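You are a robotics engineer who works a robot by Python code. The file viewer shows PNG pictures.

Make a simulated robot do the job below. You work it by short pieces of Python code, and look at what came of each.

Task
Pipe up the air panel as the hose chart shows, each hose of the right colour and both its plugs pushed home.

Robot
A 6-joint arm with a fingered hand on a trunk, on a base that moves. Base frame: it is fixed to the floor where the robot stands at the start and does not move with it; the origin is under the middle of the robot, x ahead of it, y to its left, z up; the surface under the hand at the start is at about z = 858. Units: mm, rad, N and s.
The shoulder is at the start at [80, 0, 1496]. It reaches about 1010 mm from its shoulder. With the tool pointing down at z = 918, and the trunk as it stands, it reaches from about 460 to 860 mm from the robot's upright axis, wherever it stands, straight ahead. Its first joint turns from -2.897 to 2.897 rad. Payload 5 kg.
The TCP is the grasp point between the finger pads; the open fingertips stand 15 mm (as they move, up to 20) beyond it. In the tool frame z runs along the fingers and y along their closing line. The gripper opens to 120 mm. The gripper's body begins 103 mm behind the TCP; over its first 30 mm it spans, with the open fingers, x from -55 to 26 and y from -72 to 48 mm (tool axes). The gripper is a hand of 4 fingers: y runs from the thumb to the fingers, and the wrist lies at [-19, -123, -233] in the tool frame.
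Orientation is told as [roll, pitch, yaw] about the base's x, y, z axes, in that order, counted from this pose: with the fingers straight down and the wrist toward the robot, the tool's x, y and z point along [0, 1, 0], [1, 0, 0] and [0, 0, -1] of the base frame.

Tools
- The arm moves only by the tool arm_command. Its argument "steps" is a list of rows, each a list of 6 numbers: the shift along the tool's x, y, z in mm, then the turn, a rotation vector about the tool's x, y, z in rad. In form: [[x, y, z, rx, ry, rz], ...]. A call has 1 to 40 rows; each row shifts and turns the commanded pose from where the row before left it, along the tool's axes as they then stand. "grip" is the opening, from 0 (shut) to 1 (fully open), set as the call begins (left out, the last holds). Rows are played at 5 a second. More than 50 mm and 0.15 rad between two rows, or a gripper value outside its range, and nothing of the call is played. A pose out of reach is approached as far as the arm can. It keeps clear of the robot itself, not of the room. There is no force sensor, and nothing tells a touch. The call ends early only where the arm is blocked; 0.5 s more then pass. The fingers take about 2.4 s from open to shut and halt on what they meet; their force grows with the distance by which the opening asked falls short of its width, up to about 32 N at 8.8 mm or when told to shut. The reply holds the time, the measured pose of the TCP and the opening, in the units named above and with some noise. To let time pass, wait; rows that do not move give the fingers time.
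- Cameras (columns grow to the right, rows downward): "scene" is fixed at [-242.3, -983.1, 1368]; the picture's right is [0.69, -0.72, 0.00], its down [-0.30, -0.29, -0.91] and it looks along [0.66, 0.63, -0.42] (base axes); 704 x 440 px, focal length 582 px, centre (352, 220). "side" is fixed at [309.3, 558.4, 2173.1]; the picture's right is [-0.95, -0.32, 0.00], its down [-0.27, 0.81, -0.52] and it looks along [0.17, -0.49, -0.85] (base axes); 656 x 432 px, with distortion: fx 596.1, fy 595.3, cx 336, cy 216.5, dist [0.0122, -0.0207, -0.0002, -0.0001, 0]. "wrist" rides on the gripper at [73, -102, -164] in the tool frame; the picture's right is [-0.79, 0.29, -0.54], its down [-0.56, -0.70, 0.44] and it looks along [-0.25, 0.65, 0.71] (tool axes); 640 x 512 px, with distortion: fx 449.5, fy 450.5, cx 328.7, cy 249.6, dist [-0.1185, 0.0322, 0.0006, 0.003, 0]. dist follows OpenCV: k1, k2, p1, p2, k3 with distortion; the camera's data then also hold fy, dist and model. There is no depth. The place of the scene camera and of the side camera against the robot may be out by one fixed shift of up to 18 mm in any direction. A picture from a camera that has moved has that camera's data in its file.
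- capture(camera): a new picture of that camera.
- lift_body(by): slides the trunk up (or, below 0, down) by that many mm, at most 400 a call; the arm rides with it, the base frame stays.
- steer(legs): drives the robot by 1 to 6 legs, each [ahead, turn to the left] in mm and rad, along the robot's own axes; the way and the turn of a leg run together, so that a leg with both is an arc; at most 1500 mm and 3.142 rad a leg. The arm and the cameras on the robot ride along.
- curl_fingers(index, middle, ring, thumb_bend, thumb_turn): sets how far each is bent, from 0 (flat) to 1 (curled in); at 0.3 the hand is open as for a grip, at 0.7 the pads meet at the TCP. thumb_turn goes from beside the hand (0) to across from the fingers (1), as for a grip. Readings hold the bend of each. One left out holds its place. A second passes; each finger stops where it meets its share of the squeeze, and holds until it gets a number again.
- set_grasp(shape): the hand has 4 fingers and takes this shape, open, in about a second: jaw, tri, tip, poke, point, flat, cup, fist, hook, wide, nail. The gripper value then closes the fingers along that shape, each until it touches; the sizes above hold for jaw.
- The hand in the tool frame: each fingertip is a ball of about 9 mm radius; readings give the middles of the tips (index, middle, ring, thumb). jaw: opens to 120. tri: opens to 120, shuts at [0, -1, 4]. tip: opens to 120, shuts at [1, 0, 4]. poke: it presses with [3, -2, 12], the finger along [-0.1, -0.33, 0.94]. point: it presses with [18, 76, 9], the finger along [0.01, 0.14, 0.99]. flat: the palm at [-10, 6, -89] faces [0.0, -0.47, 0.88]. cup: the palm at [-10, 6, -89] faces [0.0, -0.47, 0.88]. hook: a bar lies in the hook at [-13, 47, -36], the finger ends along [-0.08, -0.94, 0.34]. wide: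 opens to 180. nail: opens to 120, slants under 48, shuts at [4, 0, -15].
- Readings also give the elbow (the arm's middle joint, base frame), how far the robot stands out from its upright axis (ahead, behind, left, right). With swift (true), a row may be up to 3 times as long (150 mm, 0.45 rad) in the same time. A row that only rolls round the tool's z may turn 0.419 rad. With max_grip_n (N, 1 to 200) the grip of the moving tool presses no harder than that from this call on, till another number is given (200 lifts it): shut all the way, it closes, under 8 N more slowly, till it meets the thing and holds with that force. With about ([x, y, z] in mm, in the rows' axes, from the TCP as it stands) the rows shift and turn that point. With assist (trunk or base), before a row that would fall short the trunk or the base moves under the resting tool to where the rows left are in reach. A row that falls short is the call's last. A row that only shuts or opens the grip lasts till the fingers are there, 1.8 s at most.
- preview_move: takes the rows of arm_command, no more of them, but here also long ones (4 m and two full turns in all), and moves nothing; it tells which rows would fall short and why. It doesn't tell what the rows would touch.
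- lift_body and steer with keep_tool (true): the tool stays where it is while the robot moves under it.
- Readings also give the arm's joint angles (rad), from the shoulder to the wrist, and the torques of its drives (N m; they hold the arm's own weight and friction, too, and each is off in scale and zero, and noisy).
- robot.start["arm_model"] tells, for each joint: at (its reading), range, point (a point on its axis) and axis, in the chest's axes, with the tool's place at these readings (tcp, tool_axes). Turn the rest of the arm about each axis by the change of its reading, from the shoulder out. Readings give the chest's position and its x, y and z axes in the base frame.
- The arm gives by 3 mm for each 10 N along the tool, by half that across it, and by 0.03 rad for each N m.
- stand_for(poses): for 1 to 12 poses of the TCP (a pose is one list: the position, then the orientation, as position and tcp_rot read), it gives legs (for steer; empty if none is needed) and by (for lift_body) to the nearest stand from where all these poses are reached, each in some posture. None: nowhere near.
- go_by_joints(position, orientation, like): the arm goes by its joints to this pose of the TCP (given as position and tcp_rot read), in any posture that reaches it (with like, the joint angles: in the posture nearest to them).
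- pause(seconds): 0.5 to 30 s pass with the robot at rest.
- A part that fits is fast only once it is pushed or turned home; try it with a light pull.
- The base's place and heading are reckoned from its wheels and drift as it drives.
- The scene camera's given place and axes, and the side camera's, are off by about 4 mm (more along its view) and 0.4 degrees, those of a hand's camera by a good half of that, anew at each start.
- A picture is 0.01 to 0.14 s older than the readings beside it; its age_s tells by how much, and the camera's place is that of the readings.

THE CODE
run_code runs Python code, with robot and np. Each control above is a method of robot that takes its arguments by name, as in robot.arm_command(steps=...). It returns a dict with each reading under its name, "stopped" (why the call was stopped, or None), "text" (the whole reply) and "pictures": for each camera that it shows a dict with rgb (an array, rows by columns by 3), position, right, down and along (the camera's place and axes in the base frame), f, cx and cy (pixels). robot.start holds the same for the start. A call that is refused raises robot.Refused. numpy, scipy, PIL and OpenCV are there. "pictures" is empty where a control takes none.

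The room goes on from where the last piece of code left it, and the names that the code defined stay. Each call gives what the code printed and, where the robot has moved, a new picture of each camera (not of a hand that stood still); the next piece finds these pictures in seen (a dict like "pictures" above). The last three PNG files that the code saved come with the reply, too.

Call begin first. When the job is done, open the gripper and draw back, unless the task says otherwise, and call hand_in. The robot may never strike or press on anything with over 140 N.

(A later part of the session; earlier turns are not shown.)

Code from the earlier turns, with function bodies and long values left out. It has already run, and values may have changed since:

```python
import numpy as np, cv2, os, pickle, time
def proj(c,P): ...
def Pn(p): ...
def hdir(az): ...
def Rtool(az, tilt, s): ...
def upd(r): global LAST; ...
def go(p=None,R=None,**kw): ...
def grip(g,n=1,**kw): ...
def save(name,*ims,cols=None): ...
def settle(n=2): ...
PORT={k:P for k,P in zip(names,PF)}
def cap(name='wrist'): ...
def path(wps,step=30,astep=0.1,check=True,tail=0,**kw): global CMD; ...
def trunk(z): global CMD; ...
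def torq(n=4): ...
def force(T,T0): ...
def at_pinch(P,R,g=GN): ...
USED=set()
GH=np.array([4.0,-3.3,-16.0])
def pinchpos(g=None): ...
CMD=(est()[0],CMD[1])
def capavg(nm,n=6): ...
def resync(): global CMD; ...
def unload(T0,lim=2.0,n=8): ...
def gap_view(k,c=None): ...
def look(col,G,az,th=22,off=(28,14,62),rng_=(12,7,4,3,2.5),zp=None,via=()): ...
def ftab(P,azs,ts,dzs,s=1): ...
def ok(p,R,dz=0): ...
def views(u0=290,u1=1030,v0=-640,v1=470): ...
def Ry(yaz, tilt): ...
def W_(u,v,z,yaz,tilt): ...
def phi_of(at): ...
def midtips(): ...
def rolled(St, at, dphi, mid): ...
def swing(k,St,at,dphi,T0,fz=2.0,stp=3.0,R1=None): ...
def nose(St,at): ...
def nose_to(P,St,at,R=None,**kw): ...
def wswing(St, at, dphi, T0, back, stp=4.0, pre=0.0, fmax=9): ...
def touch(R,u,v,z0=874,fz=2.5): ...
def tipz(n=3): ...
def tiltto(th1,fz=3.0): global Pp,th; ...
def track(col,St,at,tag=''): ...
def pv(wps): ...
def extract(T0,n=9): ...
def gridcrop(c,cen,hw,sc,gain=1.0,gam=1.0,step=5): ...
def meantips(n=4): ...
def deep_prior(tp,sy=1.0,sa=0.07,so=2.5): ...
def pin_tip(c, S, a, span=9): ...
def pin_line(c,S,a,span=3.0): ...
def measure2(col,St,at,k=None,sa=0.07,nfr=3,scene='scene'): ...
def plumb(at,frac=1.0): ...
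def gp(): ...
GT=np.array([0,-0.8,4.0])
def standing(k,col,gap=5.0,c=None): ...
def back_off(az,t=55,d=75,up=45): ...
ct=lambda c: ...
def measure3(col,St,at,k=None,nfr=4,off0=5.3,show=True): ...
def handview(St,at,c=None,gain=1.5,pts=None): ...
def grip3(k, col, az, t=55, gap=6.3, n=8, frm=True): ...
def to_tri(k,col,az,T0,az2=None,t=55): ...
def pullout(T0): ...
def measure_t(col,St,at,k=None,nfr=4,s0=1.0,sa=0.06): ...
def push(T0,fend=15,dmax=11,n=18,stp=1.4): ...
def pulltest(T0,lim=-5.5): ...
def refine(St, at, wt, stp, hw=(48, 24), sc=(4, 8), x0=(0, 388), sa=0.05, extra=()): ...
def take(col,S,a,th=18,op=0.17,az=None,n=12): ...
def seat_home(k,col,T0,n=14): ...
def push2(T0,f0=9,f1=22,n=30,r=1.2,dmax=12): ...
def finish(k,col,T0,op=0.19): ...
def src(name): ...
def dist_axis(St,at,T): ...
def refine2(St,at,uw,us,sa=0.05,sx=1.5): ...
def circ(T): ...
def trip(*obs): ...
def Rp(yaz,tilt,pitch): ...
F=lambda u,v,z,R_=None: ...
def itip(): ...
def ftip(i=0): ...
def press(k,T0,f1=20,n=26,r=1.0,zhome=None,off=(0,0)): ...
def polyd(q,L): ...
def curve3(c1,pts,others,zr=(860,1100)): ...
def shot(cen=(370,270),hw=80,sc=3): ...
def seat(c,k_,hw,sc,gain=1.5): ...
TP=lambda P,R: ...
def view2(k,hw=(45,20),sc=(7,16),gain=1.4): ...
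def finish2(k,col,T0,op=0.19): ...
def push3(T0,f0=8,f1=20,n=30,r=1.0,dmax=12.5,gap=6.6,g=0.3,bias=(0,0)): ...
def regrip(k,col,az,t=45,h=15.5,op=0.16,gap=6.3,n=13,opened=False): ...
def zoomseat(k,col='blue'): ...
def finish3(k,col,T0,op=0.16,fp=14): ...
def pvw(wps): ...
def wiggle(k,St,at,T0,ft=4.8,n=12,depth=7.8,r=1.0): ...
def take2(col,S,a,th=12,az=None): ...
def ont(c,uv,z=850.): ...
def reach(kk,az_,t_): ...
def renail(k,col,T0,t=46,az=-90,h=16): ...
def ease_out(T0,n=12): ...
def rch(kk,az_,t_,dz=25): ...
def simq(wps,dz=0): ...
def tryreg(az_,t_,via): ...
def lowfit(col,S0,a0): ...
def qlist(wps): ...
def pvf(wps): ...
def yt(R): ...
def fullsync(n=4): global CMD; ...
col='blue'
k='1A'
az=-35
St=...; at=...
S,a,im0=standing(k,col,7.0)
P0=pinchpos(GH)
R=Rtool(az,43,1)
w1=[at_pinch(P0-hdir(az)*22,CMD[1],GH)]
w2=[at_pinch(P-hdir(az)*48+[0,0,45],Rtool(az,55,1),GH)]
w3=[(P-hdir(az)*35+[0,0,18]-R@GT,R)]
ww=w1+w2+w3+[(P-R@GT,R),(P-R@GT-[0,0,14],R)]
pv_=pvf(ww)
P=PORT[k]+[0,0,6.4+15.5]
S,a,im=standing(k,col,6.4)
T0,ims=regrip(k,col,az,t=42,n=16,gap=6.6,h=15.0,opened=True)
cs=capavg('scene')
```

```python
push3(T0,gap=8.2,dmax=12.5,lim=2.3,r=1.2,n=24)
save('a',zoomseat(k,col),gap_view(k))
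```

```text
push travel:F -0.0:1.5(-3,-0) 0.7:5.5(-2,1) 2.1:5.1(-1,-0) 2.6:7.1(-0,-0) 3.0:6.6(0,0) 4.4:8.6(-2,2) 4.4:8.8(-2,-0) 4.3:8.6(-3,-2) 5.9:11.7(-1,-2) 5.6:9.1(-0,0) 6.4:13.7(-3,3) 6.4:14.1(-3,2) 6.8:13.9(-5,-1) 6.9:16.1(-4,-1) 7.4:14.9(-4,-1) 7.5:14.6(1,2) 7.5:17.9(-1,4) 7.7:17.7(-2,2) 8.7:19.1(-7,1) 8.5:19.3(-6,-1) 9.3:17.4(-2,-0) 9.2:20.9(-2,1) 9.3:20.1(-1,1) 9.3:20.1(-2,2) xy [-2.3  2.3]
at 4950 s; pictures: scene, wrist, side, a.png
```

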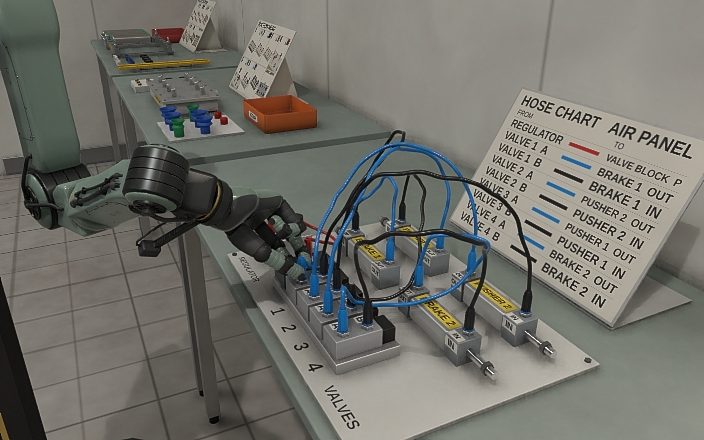

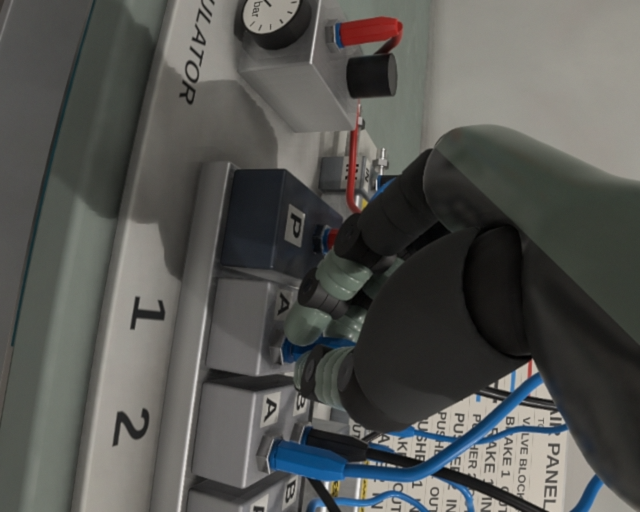

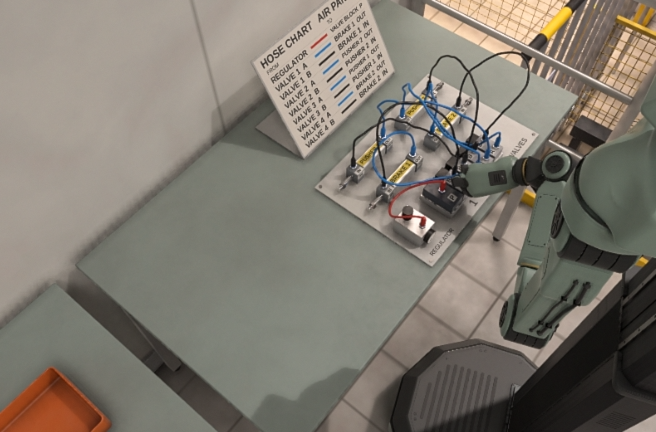

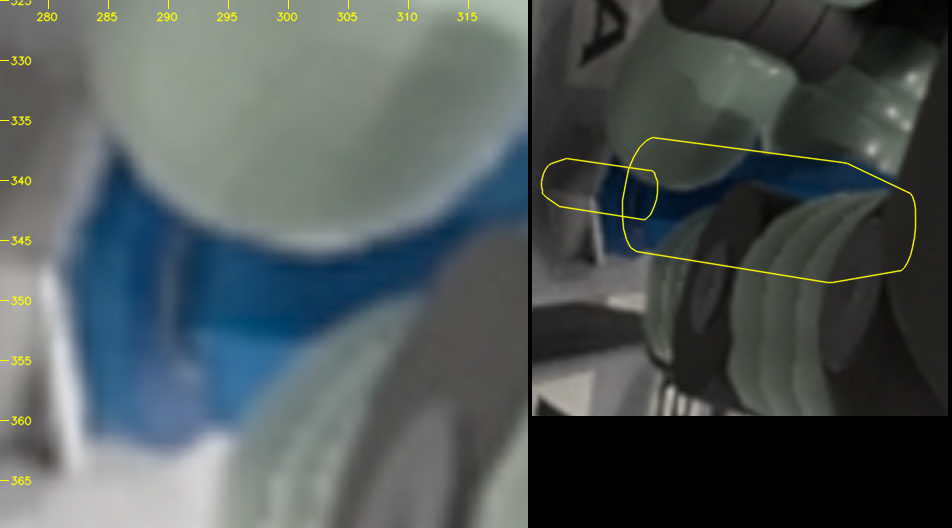

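```python
unload(T0); T0,ims=regrip(k,col,az,t=41,n=17,gap=2.7,h=17.5,op=0.15)
push3(T0,gap=4.5,dmax=9,lim=2.5,r=1.2,f0=9,n=22)
save('a',ims[0],zoomseat(k,col),gap_view(k))
```

```text
sim err 0.0 margin 0.26 jump 0.04 [ 1.53 -0.04  2.09  0.93 -1.75 -2.07]
servo [-1.26  0.04  0.28]
standing 1A gap -2.9 lean [-0.04  0.  ] n 79 rms 0.68
regrip w 4.5 [[12.0, 8.7, 5.5], [-10.9, 9.9, 4.7], [-33.2, -5.5, -77.1], [0.2, -13.8, 2.8]] [-2.18  1.33  0.44]
push travel:F 0.7:2.8(-2,2) 0.7:4.5(0,0) 2.1:8.5(0,0) 2.6:9.3(0,1) 2.6:9.9(-1,2) 2.7:10.2(-1,1) 2.5:10.0(-2,-0) 3.2:11.5(-1,-2) 3.5:10.8(2,-2) 4.1:12.9(1,0) 4.6:11.4(-2,3) 5.8:12.9(-3,2) 6.7:15.1(-1,0) 6.0:14.9(0,-2) 7.1:17.5(2,-1) xy [-2.4  1.3]
at 4982 s; pictures: scene, wrist, side, a.png
```

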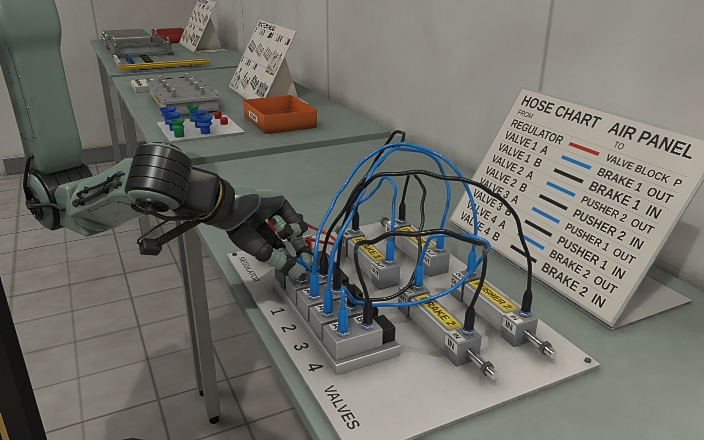

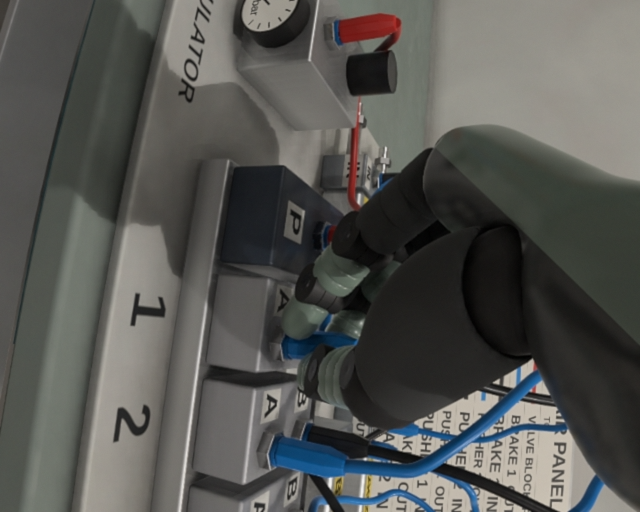

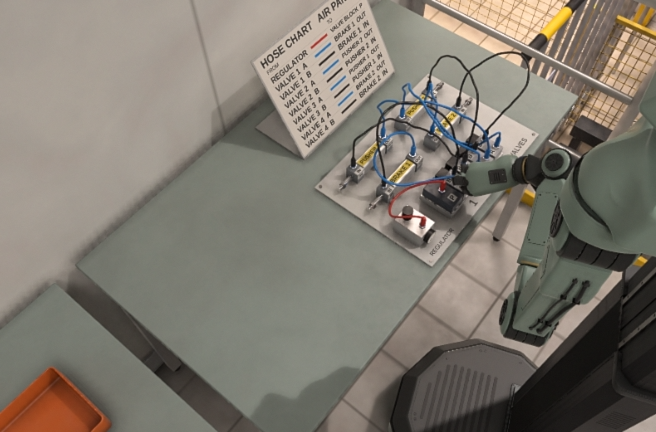

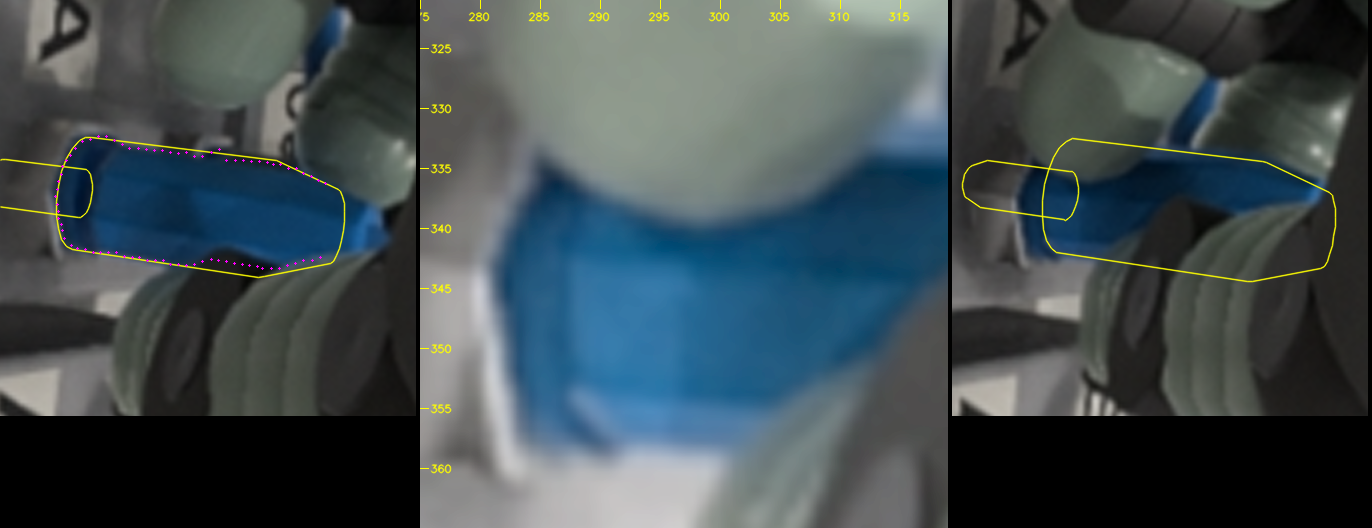

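```python
unload(T0); ims=finish3(k,col,T0,op=0.15); ims.append(gap_view(k)); USED.add(k)
T0=torq(3)
go(CMD[0]-hdir(az)*15+[0,0,4],step=5,check=False); print(force(torq(2),T0))
go(CMD[0]-hdir(az)*22+[0,0,14],step=6,tail=2); print(force(torq(2),T0))
cs=capavg('scene'); save('a',*ims,gridcrop(cs,(305,262),30,8))
```

```text
pull F -5.7 rise 1.0
pressed again [-0.48  0.17 16.16]
[ 0.01 -0.74 -0.3 ]
[-0.92 -0.52  0.86]
at 5004 s; pictures: scene, wrist, side, a.png
```

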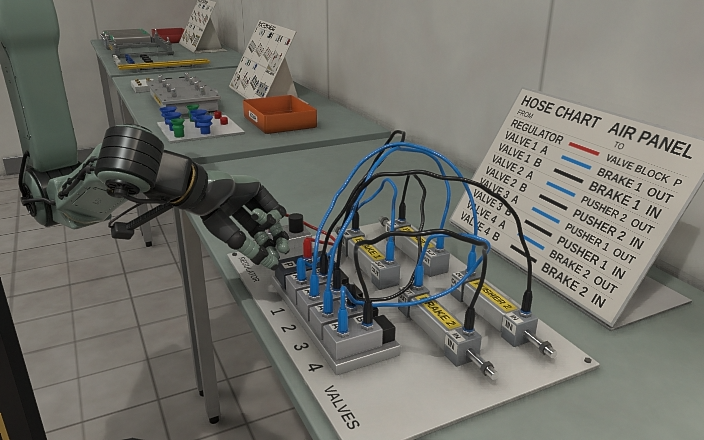

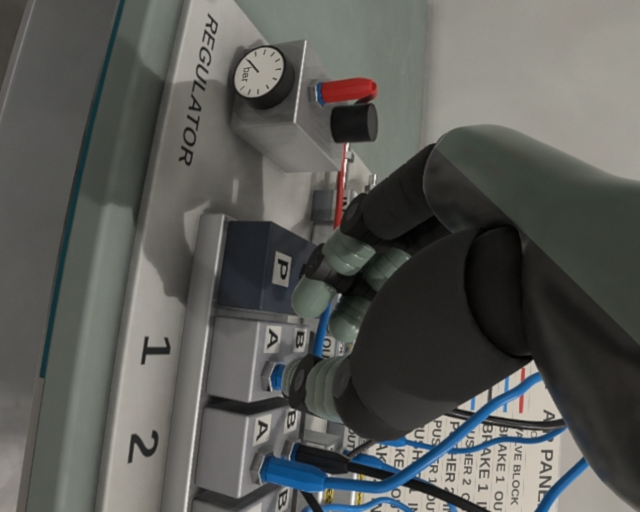

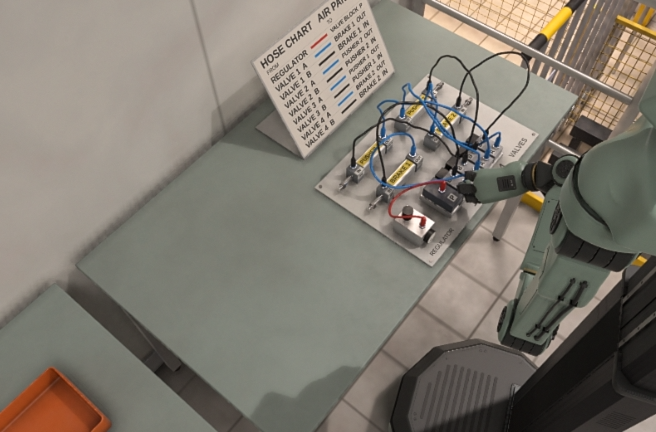

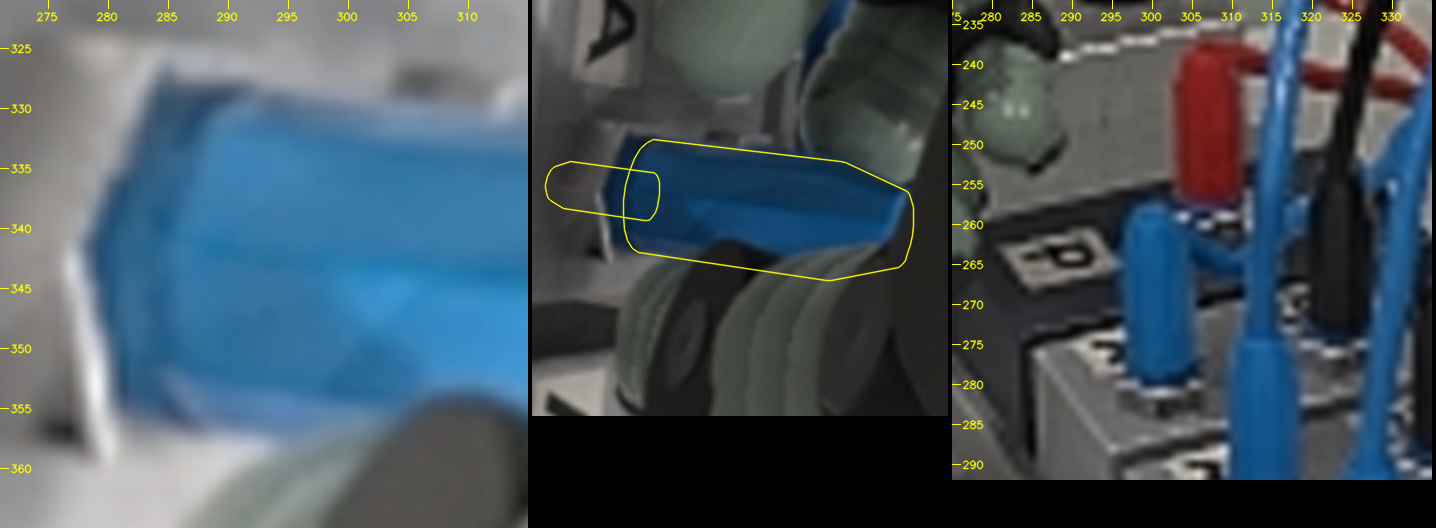

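```python
print(sorted(USED),{kk:Pn(v_).round(0).tolist() for kk,v_ in PORT.items()})
def seats(c,keys,hw=17,sc=7,gain=1.3):
    out=[]
    for kk in keys:
        uv=proj(c,PORT[kk]+[0,0,2])[0]; up=proj(c,PORT[kk]+[0,0,12])[0]-uv; s_=np.linalg.norm(up)/10
        if not(15<uv[0]<c['rgb'].shape[1]-15 and 15<uv[1]<c['rgb'].shape[0]-15): continue
        up=up/np.linalg.norm(up); rt=np.array([-up[1],up[0]]); n_=hw*2*sc
        g_=(np.arange(n_)-n_/2)/sc*s_; X,Y=np.meshgrid(g_,g_)
        mp=(uv[None,None]+X[...,None]*rt-Y[...,None]*up).astype(np.float32)
        im=np.clip(cv2.remap(c['rgb'],mp[...,0],mp[...,1],cv2.INTER_CUBIC)*gain,0,255).astype(np.uint8)
        d_=PORT[kk]-c['position']; cv2.putText(im,'%s %.0fdeg'%(kk,np.degrees(np.arcsin(-d_[2]/np.linalg.norm(d_)))),(3,14),0,0.5,(255,255,0),1,cv2.LINE_AA); out.append(im)
    return out
def sheet(ims,n=6):
    ims=ims+[np.zeros_like(ims[0])]*(-len(ims)%n); return np.vstack([np.hstack(ims[i:i+n]) for i in range(0,len(ims),n)])
w=[W_(340,-245,965,60,60),W_(325,-250,945,65,76)]; print(simq(w),pvf(w))
path(w,step=10,astep=0.07,tail=3); cA=cap(); print(Pn(cA['position']))
save('a',sheet(seats(cA,['REG','P','1A','1B','2A','2B','3A','3B','4A','4B','B1IN','P1IN','B1OUT','P1OUT','B2OUT','P2OUT','B2IN','P2IN'])))
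```

```text
['1A', '1B', '2A', '2B', '3A', '3B', '4A', '4B', 'B1IN', 'B1OUT', 'B2IN', 'B2OUT', 'P', 'P1IN', 'P1OUT', 'P2IN', 'P2OUT', 'REG'] {'REG': [403.0, -94.0, 914.0], 'P': [423.0, -212.0, 914.0], '1A': [388.0, -272.0, 914.0], '1B': [425.0, -272.0, 914.0], '2A': [388.0, -321.0, 914.0], '2B': [425.0, -322.0, 914.0], '3A': [387.0, -372.0, 914.0], '3B': [424.0, -372.0, 914.0], '4A': [387.0, -422.0, 914.0], '4B': [424.0, -422.0, 914.0], 'B1IN': [551.0, -135.0, 906.0], 'B1OUT': [550.0, -265.0, 906.0], 'B2OUT': [549.0, -355.0, 906.0], 'B2IN': [548.0, -485.0, 906.0], 'P1IN': [651.0, -136.0, 906.0], 'P1OUT': [650.0, -266.0, 906.0], 'P2OUT': [649.0, -356.0, 906.0], 'P2IN': [648.0, -486.0, 906.0]}
0/0.14/0.14 ok
[ 136.23 -273.34  913.02]
at 5007 s; pictures: scene, wrist, side, a.png
```

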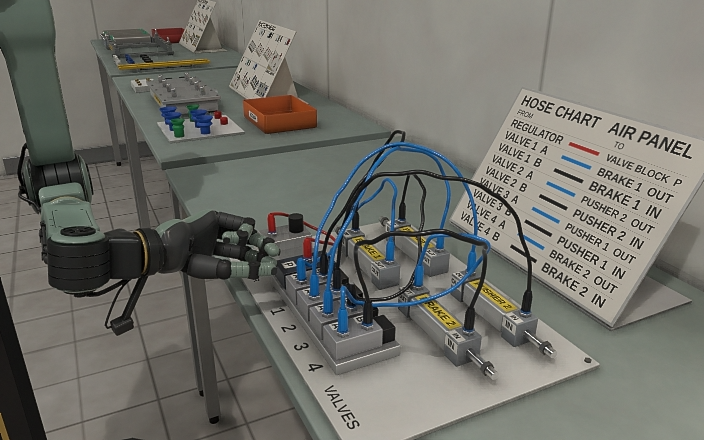

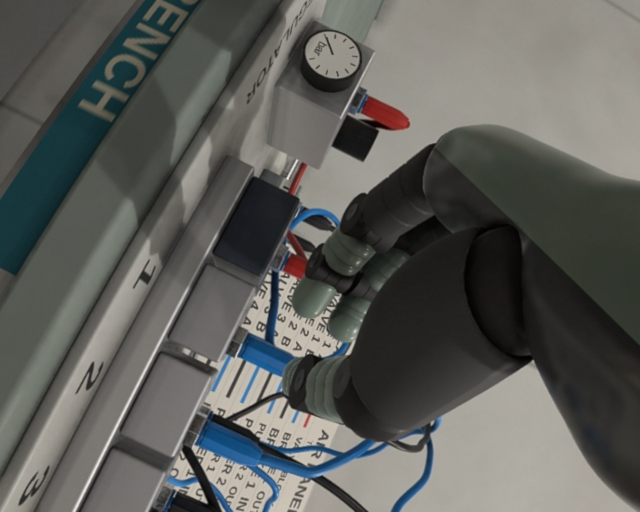

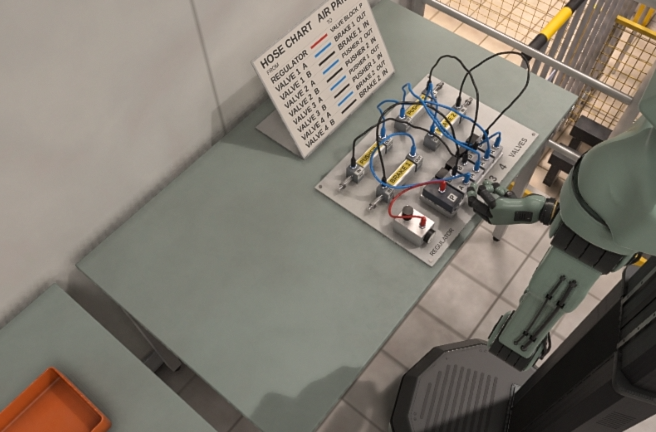

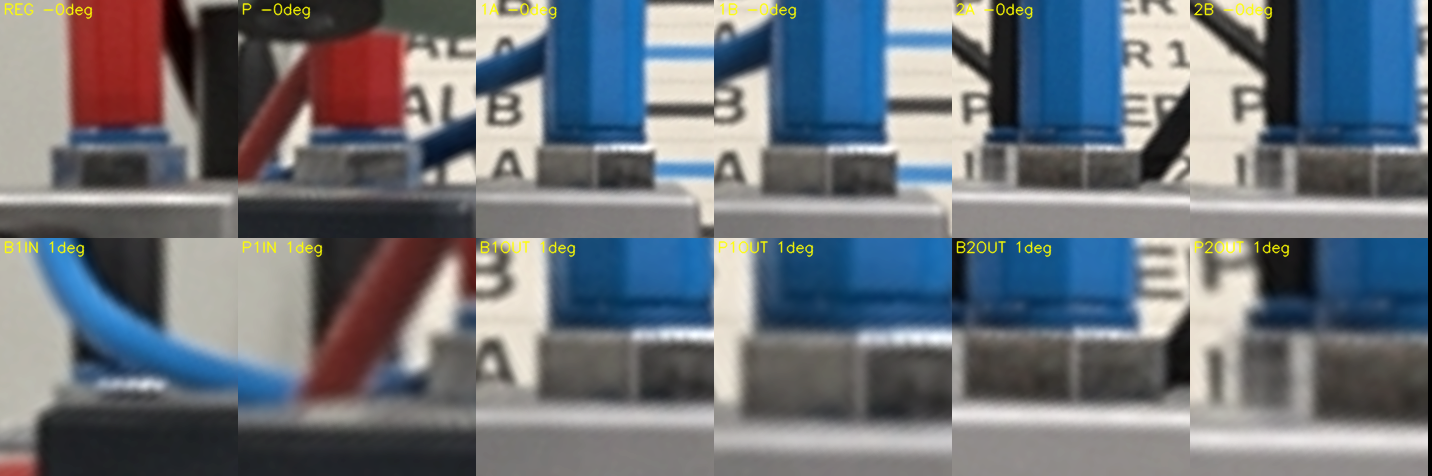

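```python
ims=seats(cA,['REG','P','1A','2A'],hw=12,sc=10)
caps=[]
for w in ([W_(325,-330,945,60,76)],[W_(320,-420,945,65,76)],[W_(310,-500,945,70,76)]):
    pv_=pvf(w); print(simq(w),pv_)
    if pv_!='ok': break
    path(w,step=15,astep=0.07,tail=3); caps.append(cap()); print(Pn(caps[-1]['position']))
for c_ in caps: ims+=seats(c_,['1B','2B','3A','3B','4A','4B'],hw=12,sc=10)
save('a',sheet(ims))
```

```text
0/0.15/0.05 ok
[ 136.48 -338.1   913.44]
0/0.08/0.12 ok
[ 133.76 -443.46  913.33]
29/0.00/0.17 row 3 (row 3: joint 6 at its end (1 is at the shoulder); short by 28.0 mm and 0.035 rad; another posture of th
at 5011 s; pictures: scene, wrist, side, a.png
```

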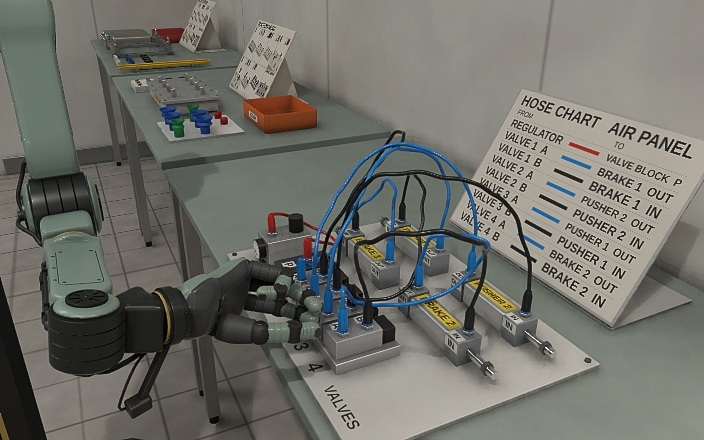

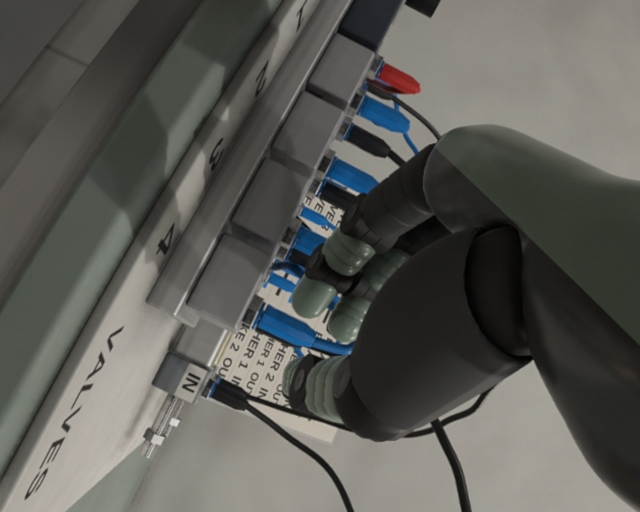

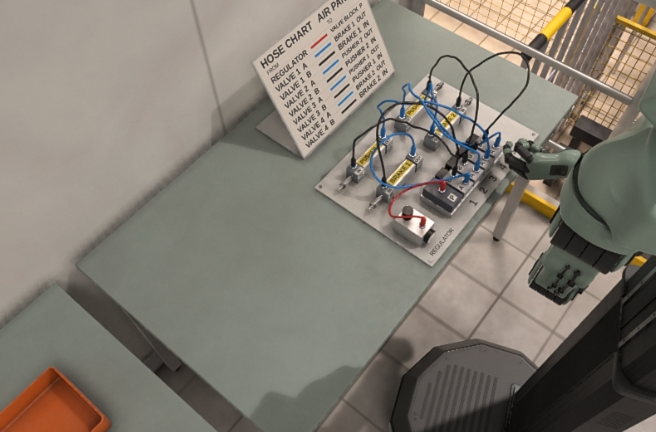

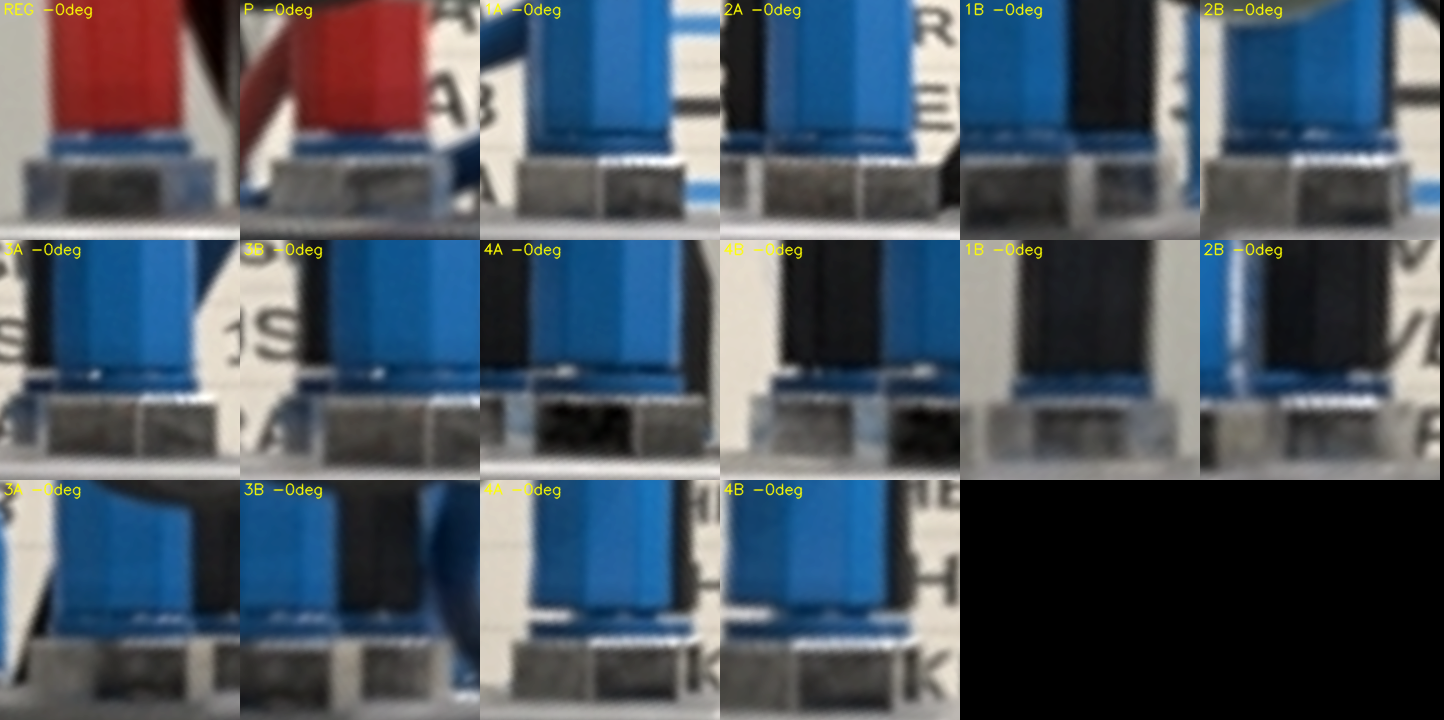

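```python
def strip(c,kk,x0=-2.5,x1=2.5,hh=6):
    uv=proj(c,PORT[kk])[0]; up=proj(c,PORT[kk]+[0,0,10])[0]-uv; s_=np.linalg.norm(up)/10; up=up/np.linalg.norm(up); rt=np.array([-up[1],up[0]])
    hs=np.arange(hh,-hh,-0.025); xs=np.arange(x0,x1,0.25); X,Y=np.meshgrid(xs*s_,hs*s_)
    mp=(uv[None,None]+X[...,None]*rt+Y[...,None]*up).astype(np.float32)
    return cv2.remap(c['rgb'].astype(np.float32),mp[...,0],mp[...,1],cv2.INTER_CUBIC).mean(1)
def bars(items,gain=1.6):
    out=[]
    for c_,kk,xr in items:
        cols=[np.repeat(strip(c_,kk,*x_)[:,None],40,1) for x_ in xr]
        im=np.clip(np.hstack(cols+[np.zeros((480,8,3))])*gain,0,255).astype(np.uint8).copy()
        for i in range(0,480,40): cv2.line(im,(0,i),(6,i),(255,255,0),1)
        cv2.putText(im,kk,(10,14),0,0.5,(255,255,0),1,cv2.LINE_AA); out.append(im)
    return np.hstack(out)
x3=[(-5.7,-4),(-2,2),(4,5.7)]
save('a',bars([(cA,'REG',x3),(cA,'P',x3),(cA,'1A',x3),(cA,'2A',x3),(caps[0],'3A',x3),(caps[0],'4A',x3),(caps[1],'4A',x3),(caps[1],'1B',x3),(caps[1],'2B',x3),(caps[1],'3B',x3),(caps[0],'4B',x3),(caps[1],'B2IN',x3)]))
```

```text
at 5011 s; pictures: a.png
```

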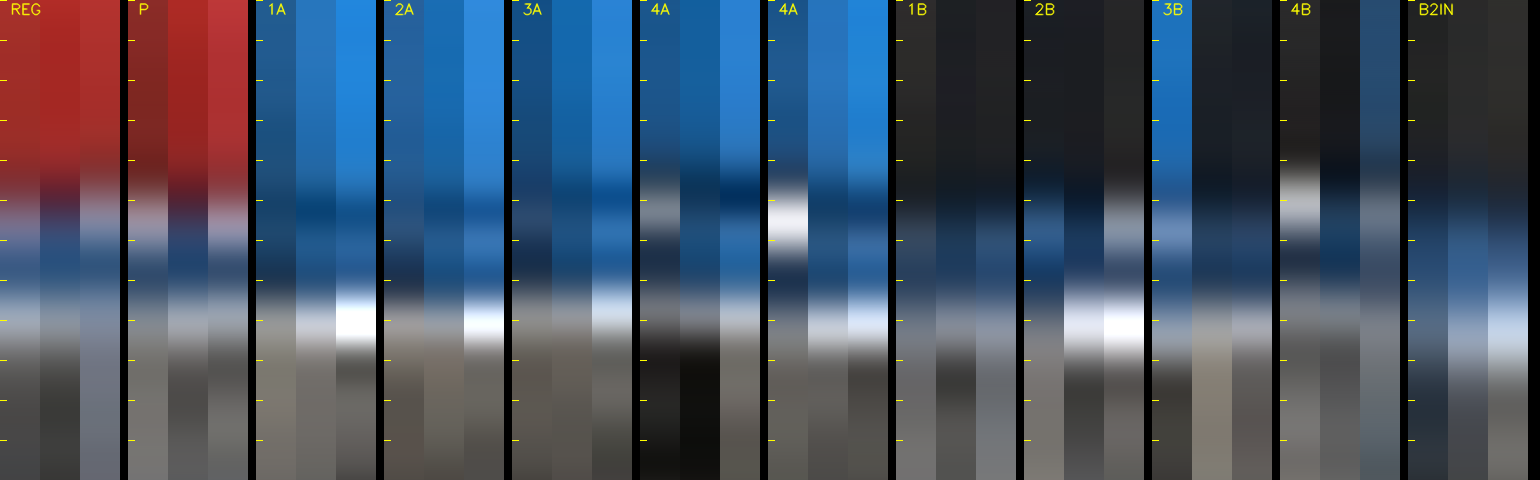

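```python
ims=seats(caps[1],['B2IN'],hw=12,sc=10)
for w in ([W_(330,-480,948,48,76)],[W_(335,-500,965,40,76)],[W_(325,-400,975,55,74)]):
    pv_=pvf(w); print(simq(w),pv_)
    if pv_!='ok': continue
    path(w,step=15,astep=0.07,tail=3); caps.append(cap()); print(Pn(caps[-1]['position']))
    ims+=seats(caps[-1],['B2IN','P2IN','B2OUT','P2OUT','B1OUT','P1OUT'],hw=12,sc=10)
save('a',sheet(ims,7))
```

```text
0/0.10/0.11 ok
[ 143.27 -446.69  916.09]
0/0.20/0.08 ok
[ 154.43 -440.61  933.59]
0/0.26/0.08 ok
[ 135.07 -389.03  949.37]
at 5016 s; pictures: scene, wrist, side, a.png
```

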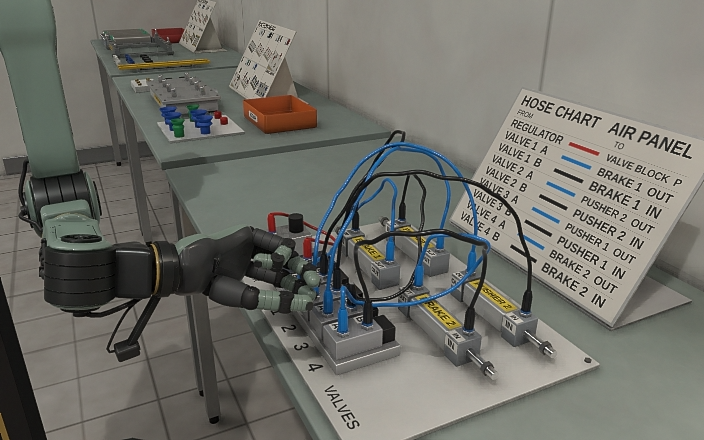

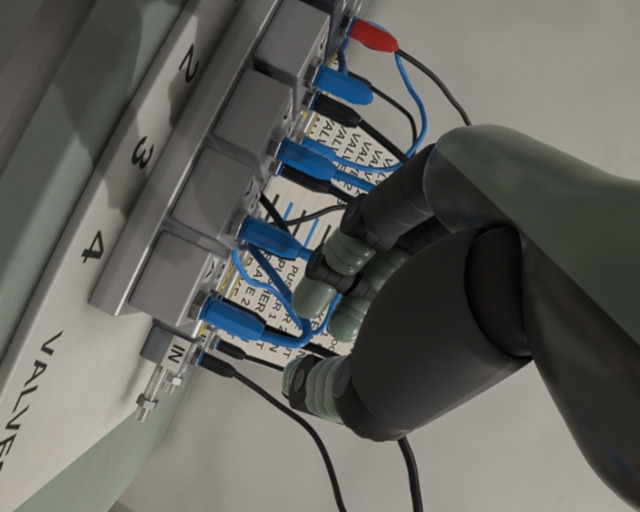

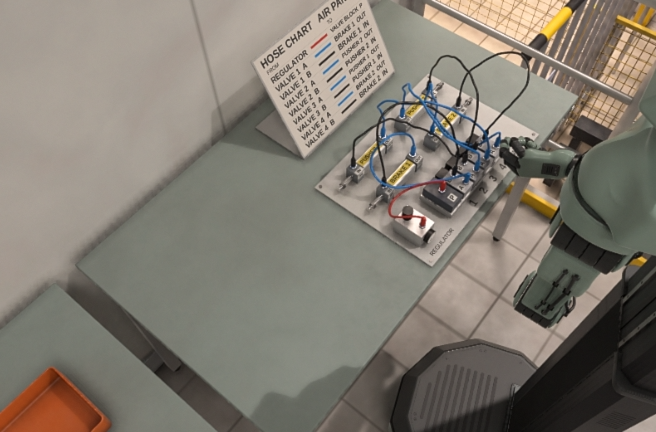

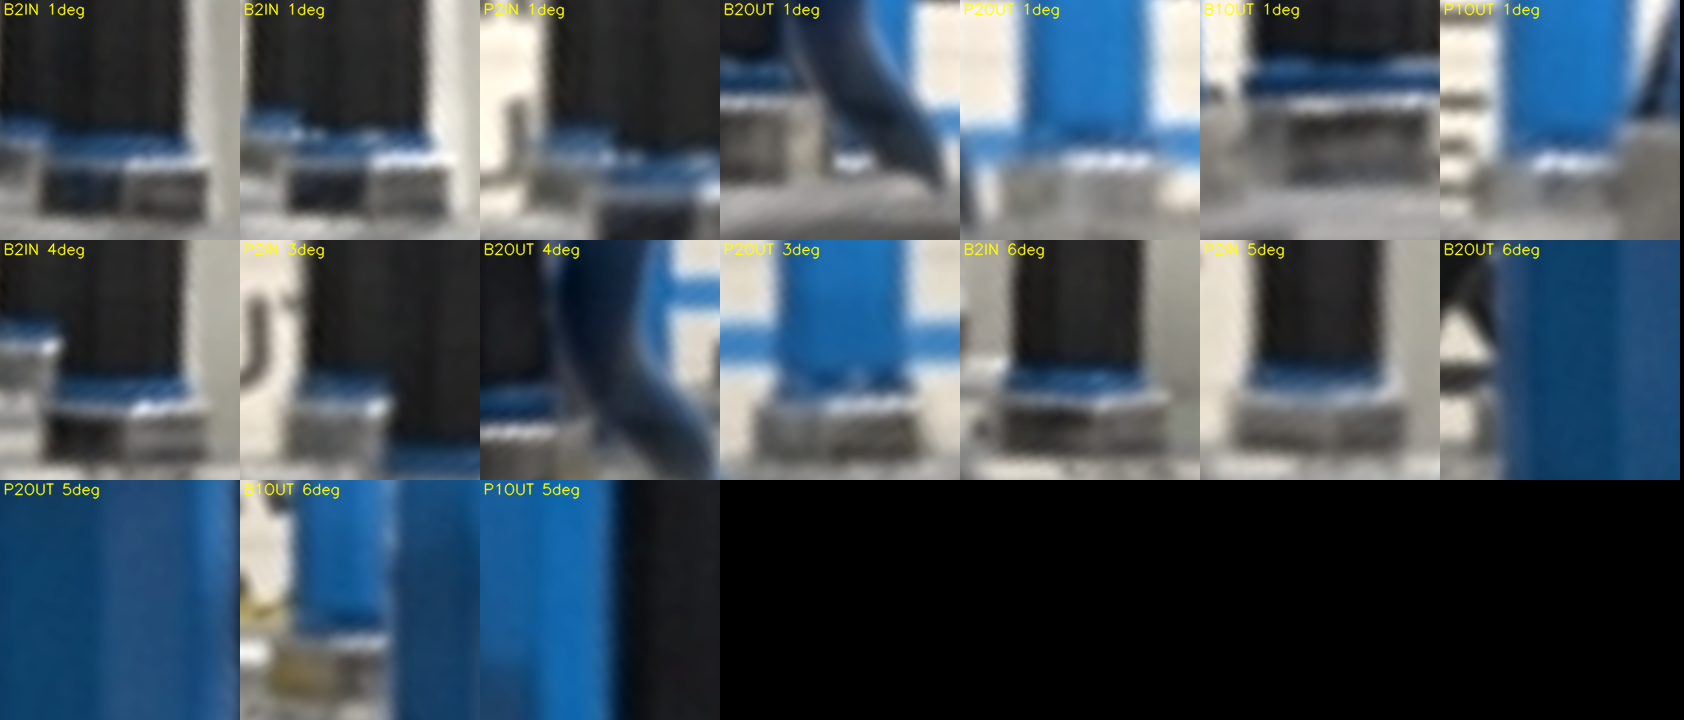

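```python
w=[W_(325,-260,1000,62,66),W_(350,-170,1040,70,58),W_(420,-110,1060,72,50)]; print(simq(w),pvf(w)); path(w,step=20,tail=1)
trunk(1500)
w=[W_(480,-80,1060,68,35),W_(510,-30,1060,25,28),W_(560,30,1020,0,50),W_(570,-20,945,0,78)]; pv_=pvf(w); print(simq(w),pv_); assert pv_=='ok'
path(w,step=20,tail=3); cB=cap(); print(Pn(cB['position']))
w=[W_(680,-20,945,0,78)]; print(pvf(w)); path(w,step=20,tail=3); cC=cap(); print(Pn(cC['position']))
ks_=['B1IN','P1IN','B1OUT','P1OUT','B2OUT','P2OUT']
save('a',sheet(seats(cB,ks_,hw=12,sc=10)+seats(cC,ks_,hw=12,sc=10),6))
```

```text
0/0.10/0.10 ok
0/0.24/0.18 ok
[468.54 140.88 909.35]
ok
[579.31 140.13 908.24]
at 5030 s; pictures: scene, wrist, side, a.png
```

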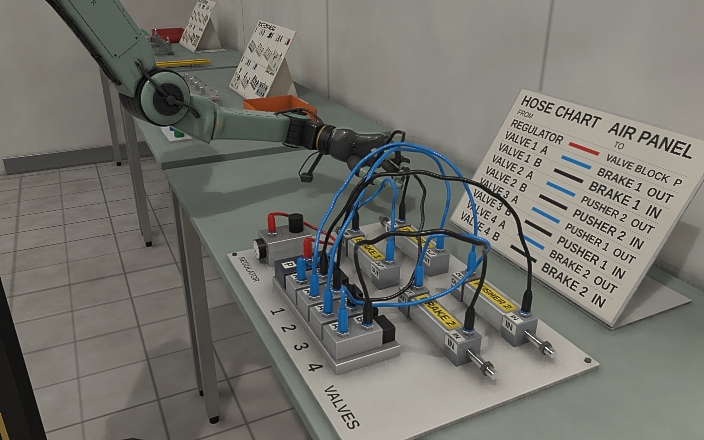

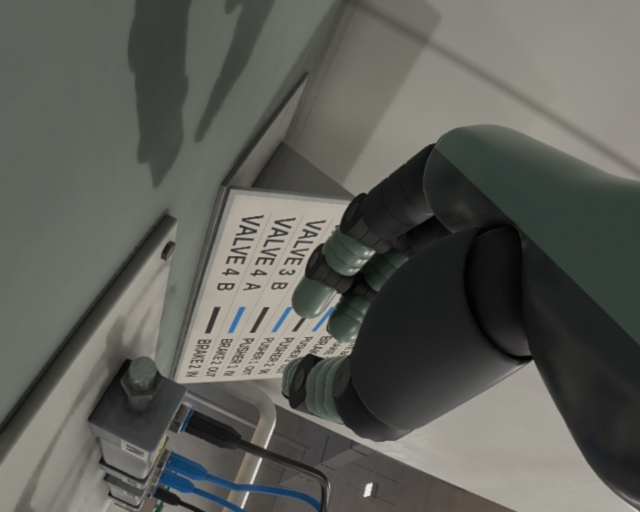

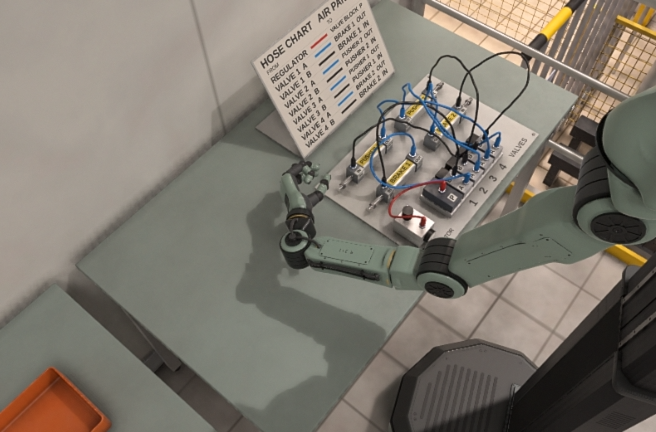

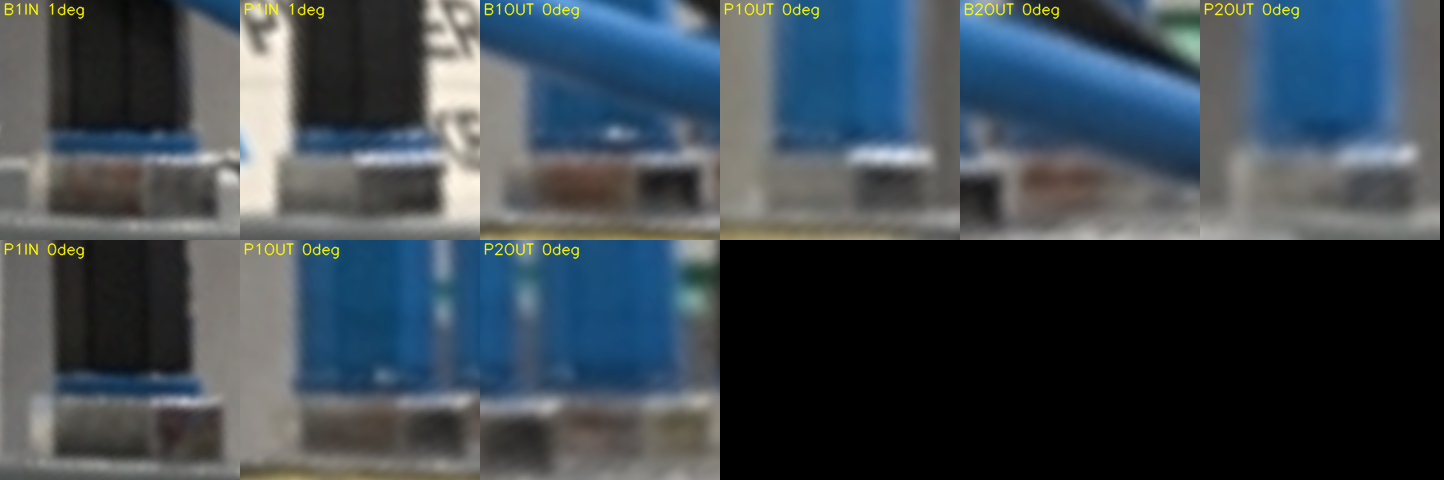

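```python
ims=[]
for w in ([W_(612,-20,958,0,78)],[W_(600,-15,950,-8,78)],[W_(570,-10,975,5,76)]):
    pv_=pvf(w)
    if pv_!='ok': print(pv_); continue
    path(w,step=20,tail=3); c_=cap(); print(Pn(c_['position'])); ims+=seats(c_,['B1OUT','B2OUT'],hw=14,sc=9)
cs=capavg('scene'); ims+=seats(cs,['B1OUT','B2OUT'],hw=14,sc=9)
save('a',sheet(ims,4))
w=[W_(560,90,1030,0,45),W_(540,160,1100,0,25)]; print(simq(w),pvf(w)); path(w,step=25,tail=1)
upd(robot.set_grasp(shape='jaw')); grip(1.0,max_grip_n=200); settle(3)
cs=capavg('scene'); cd=capavg('side'); save('b',gridcrop(cs,(400,250),150,3.2)); save('c',gridcrop(cd,(430,150),120,4))
```

```text
[511.3  140.14 922.64]
[522.52 158.04 914.62]
[453.83 142.23 944.28]
0/0.21/0.09 ok
at 5038 s; pictures: scene, wrist, side, a.png, b.png, c.png
```

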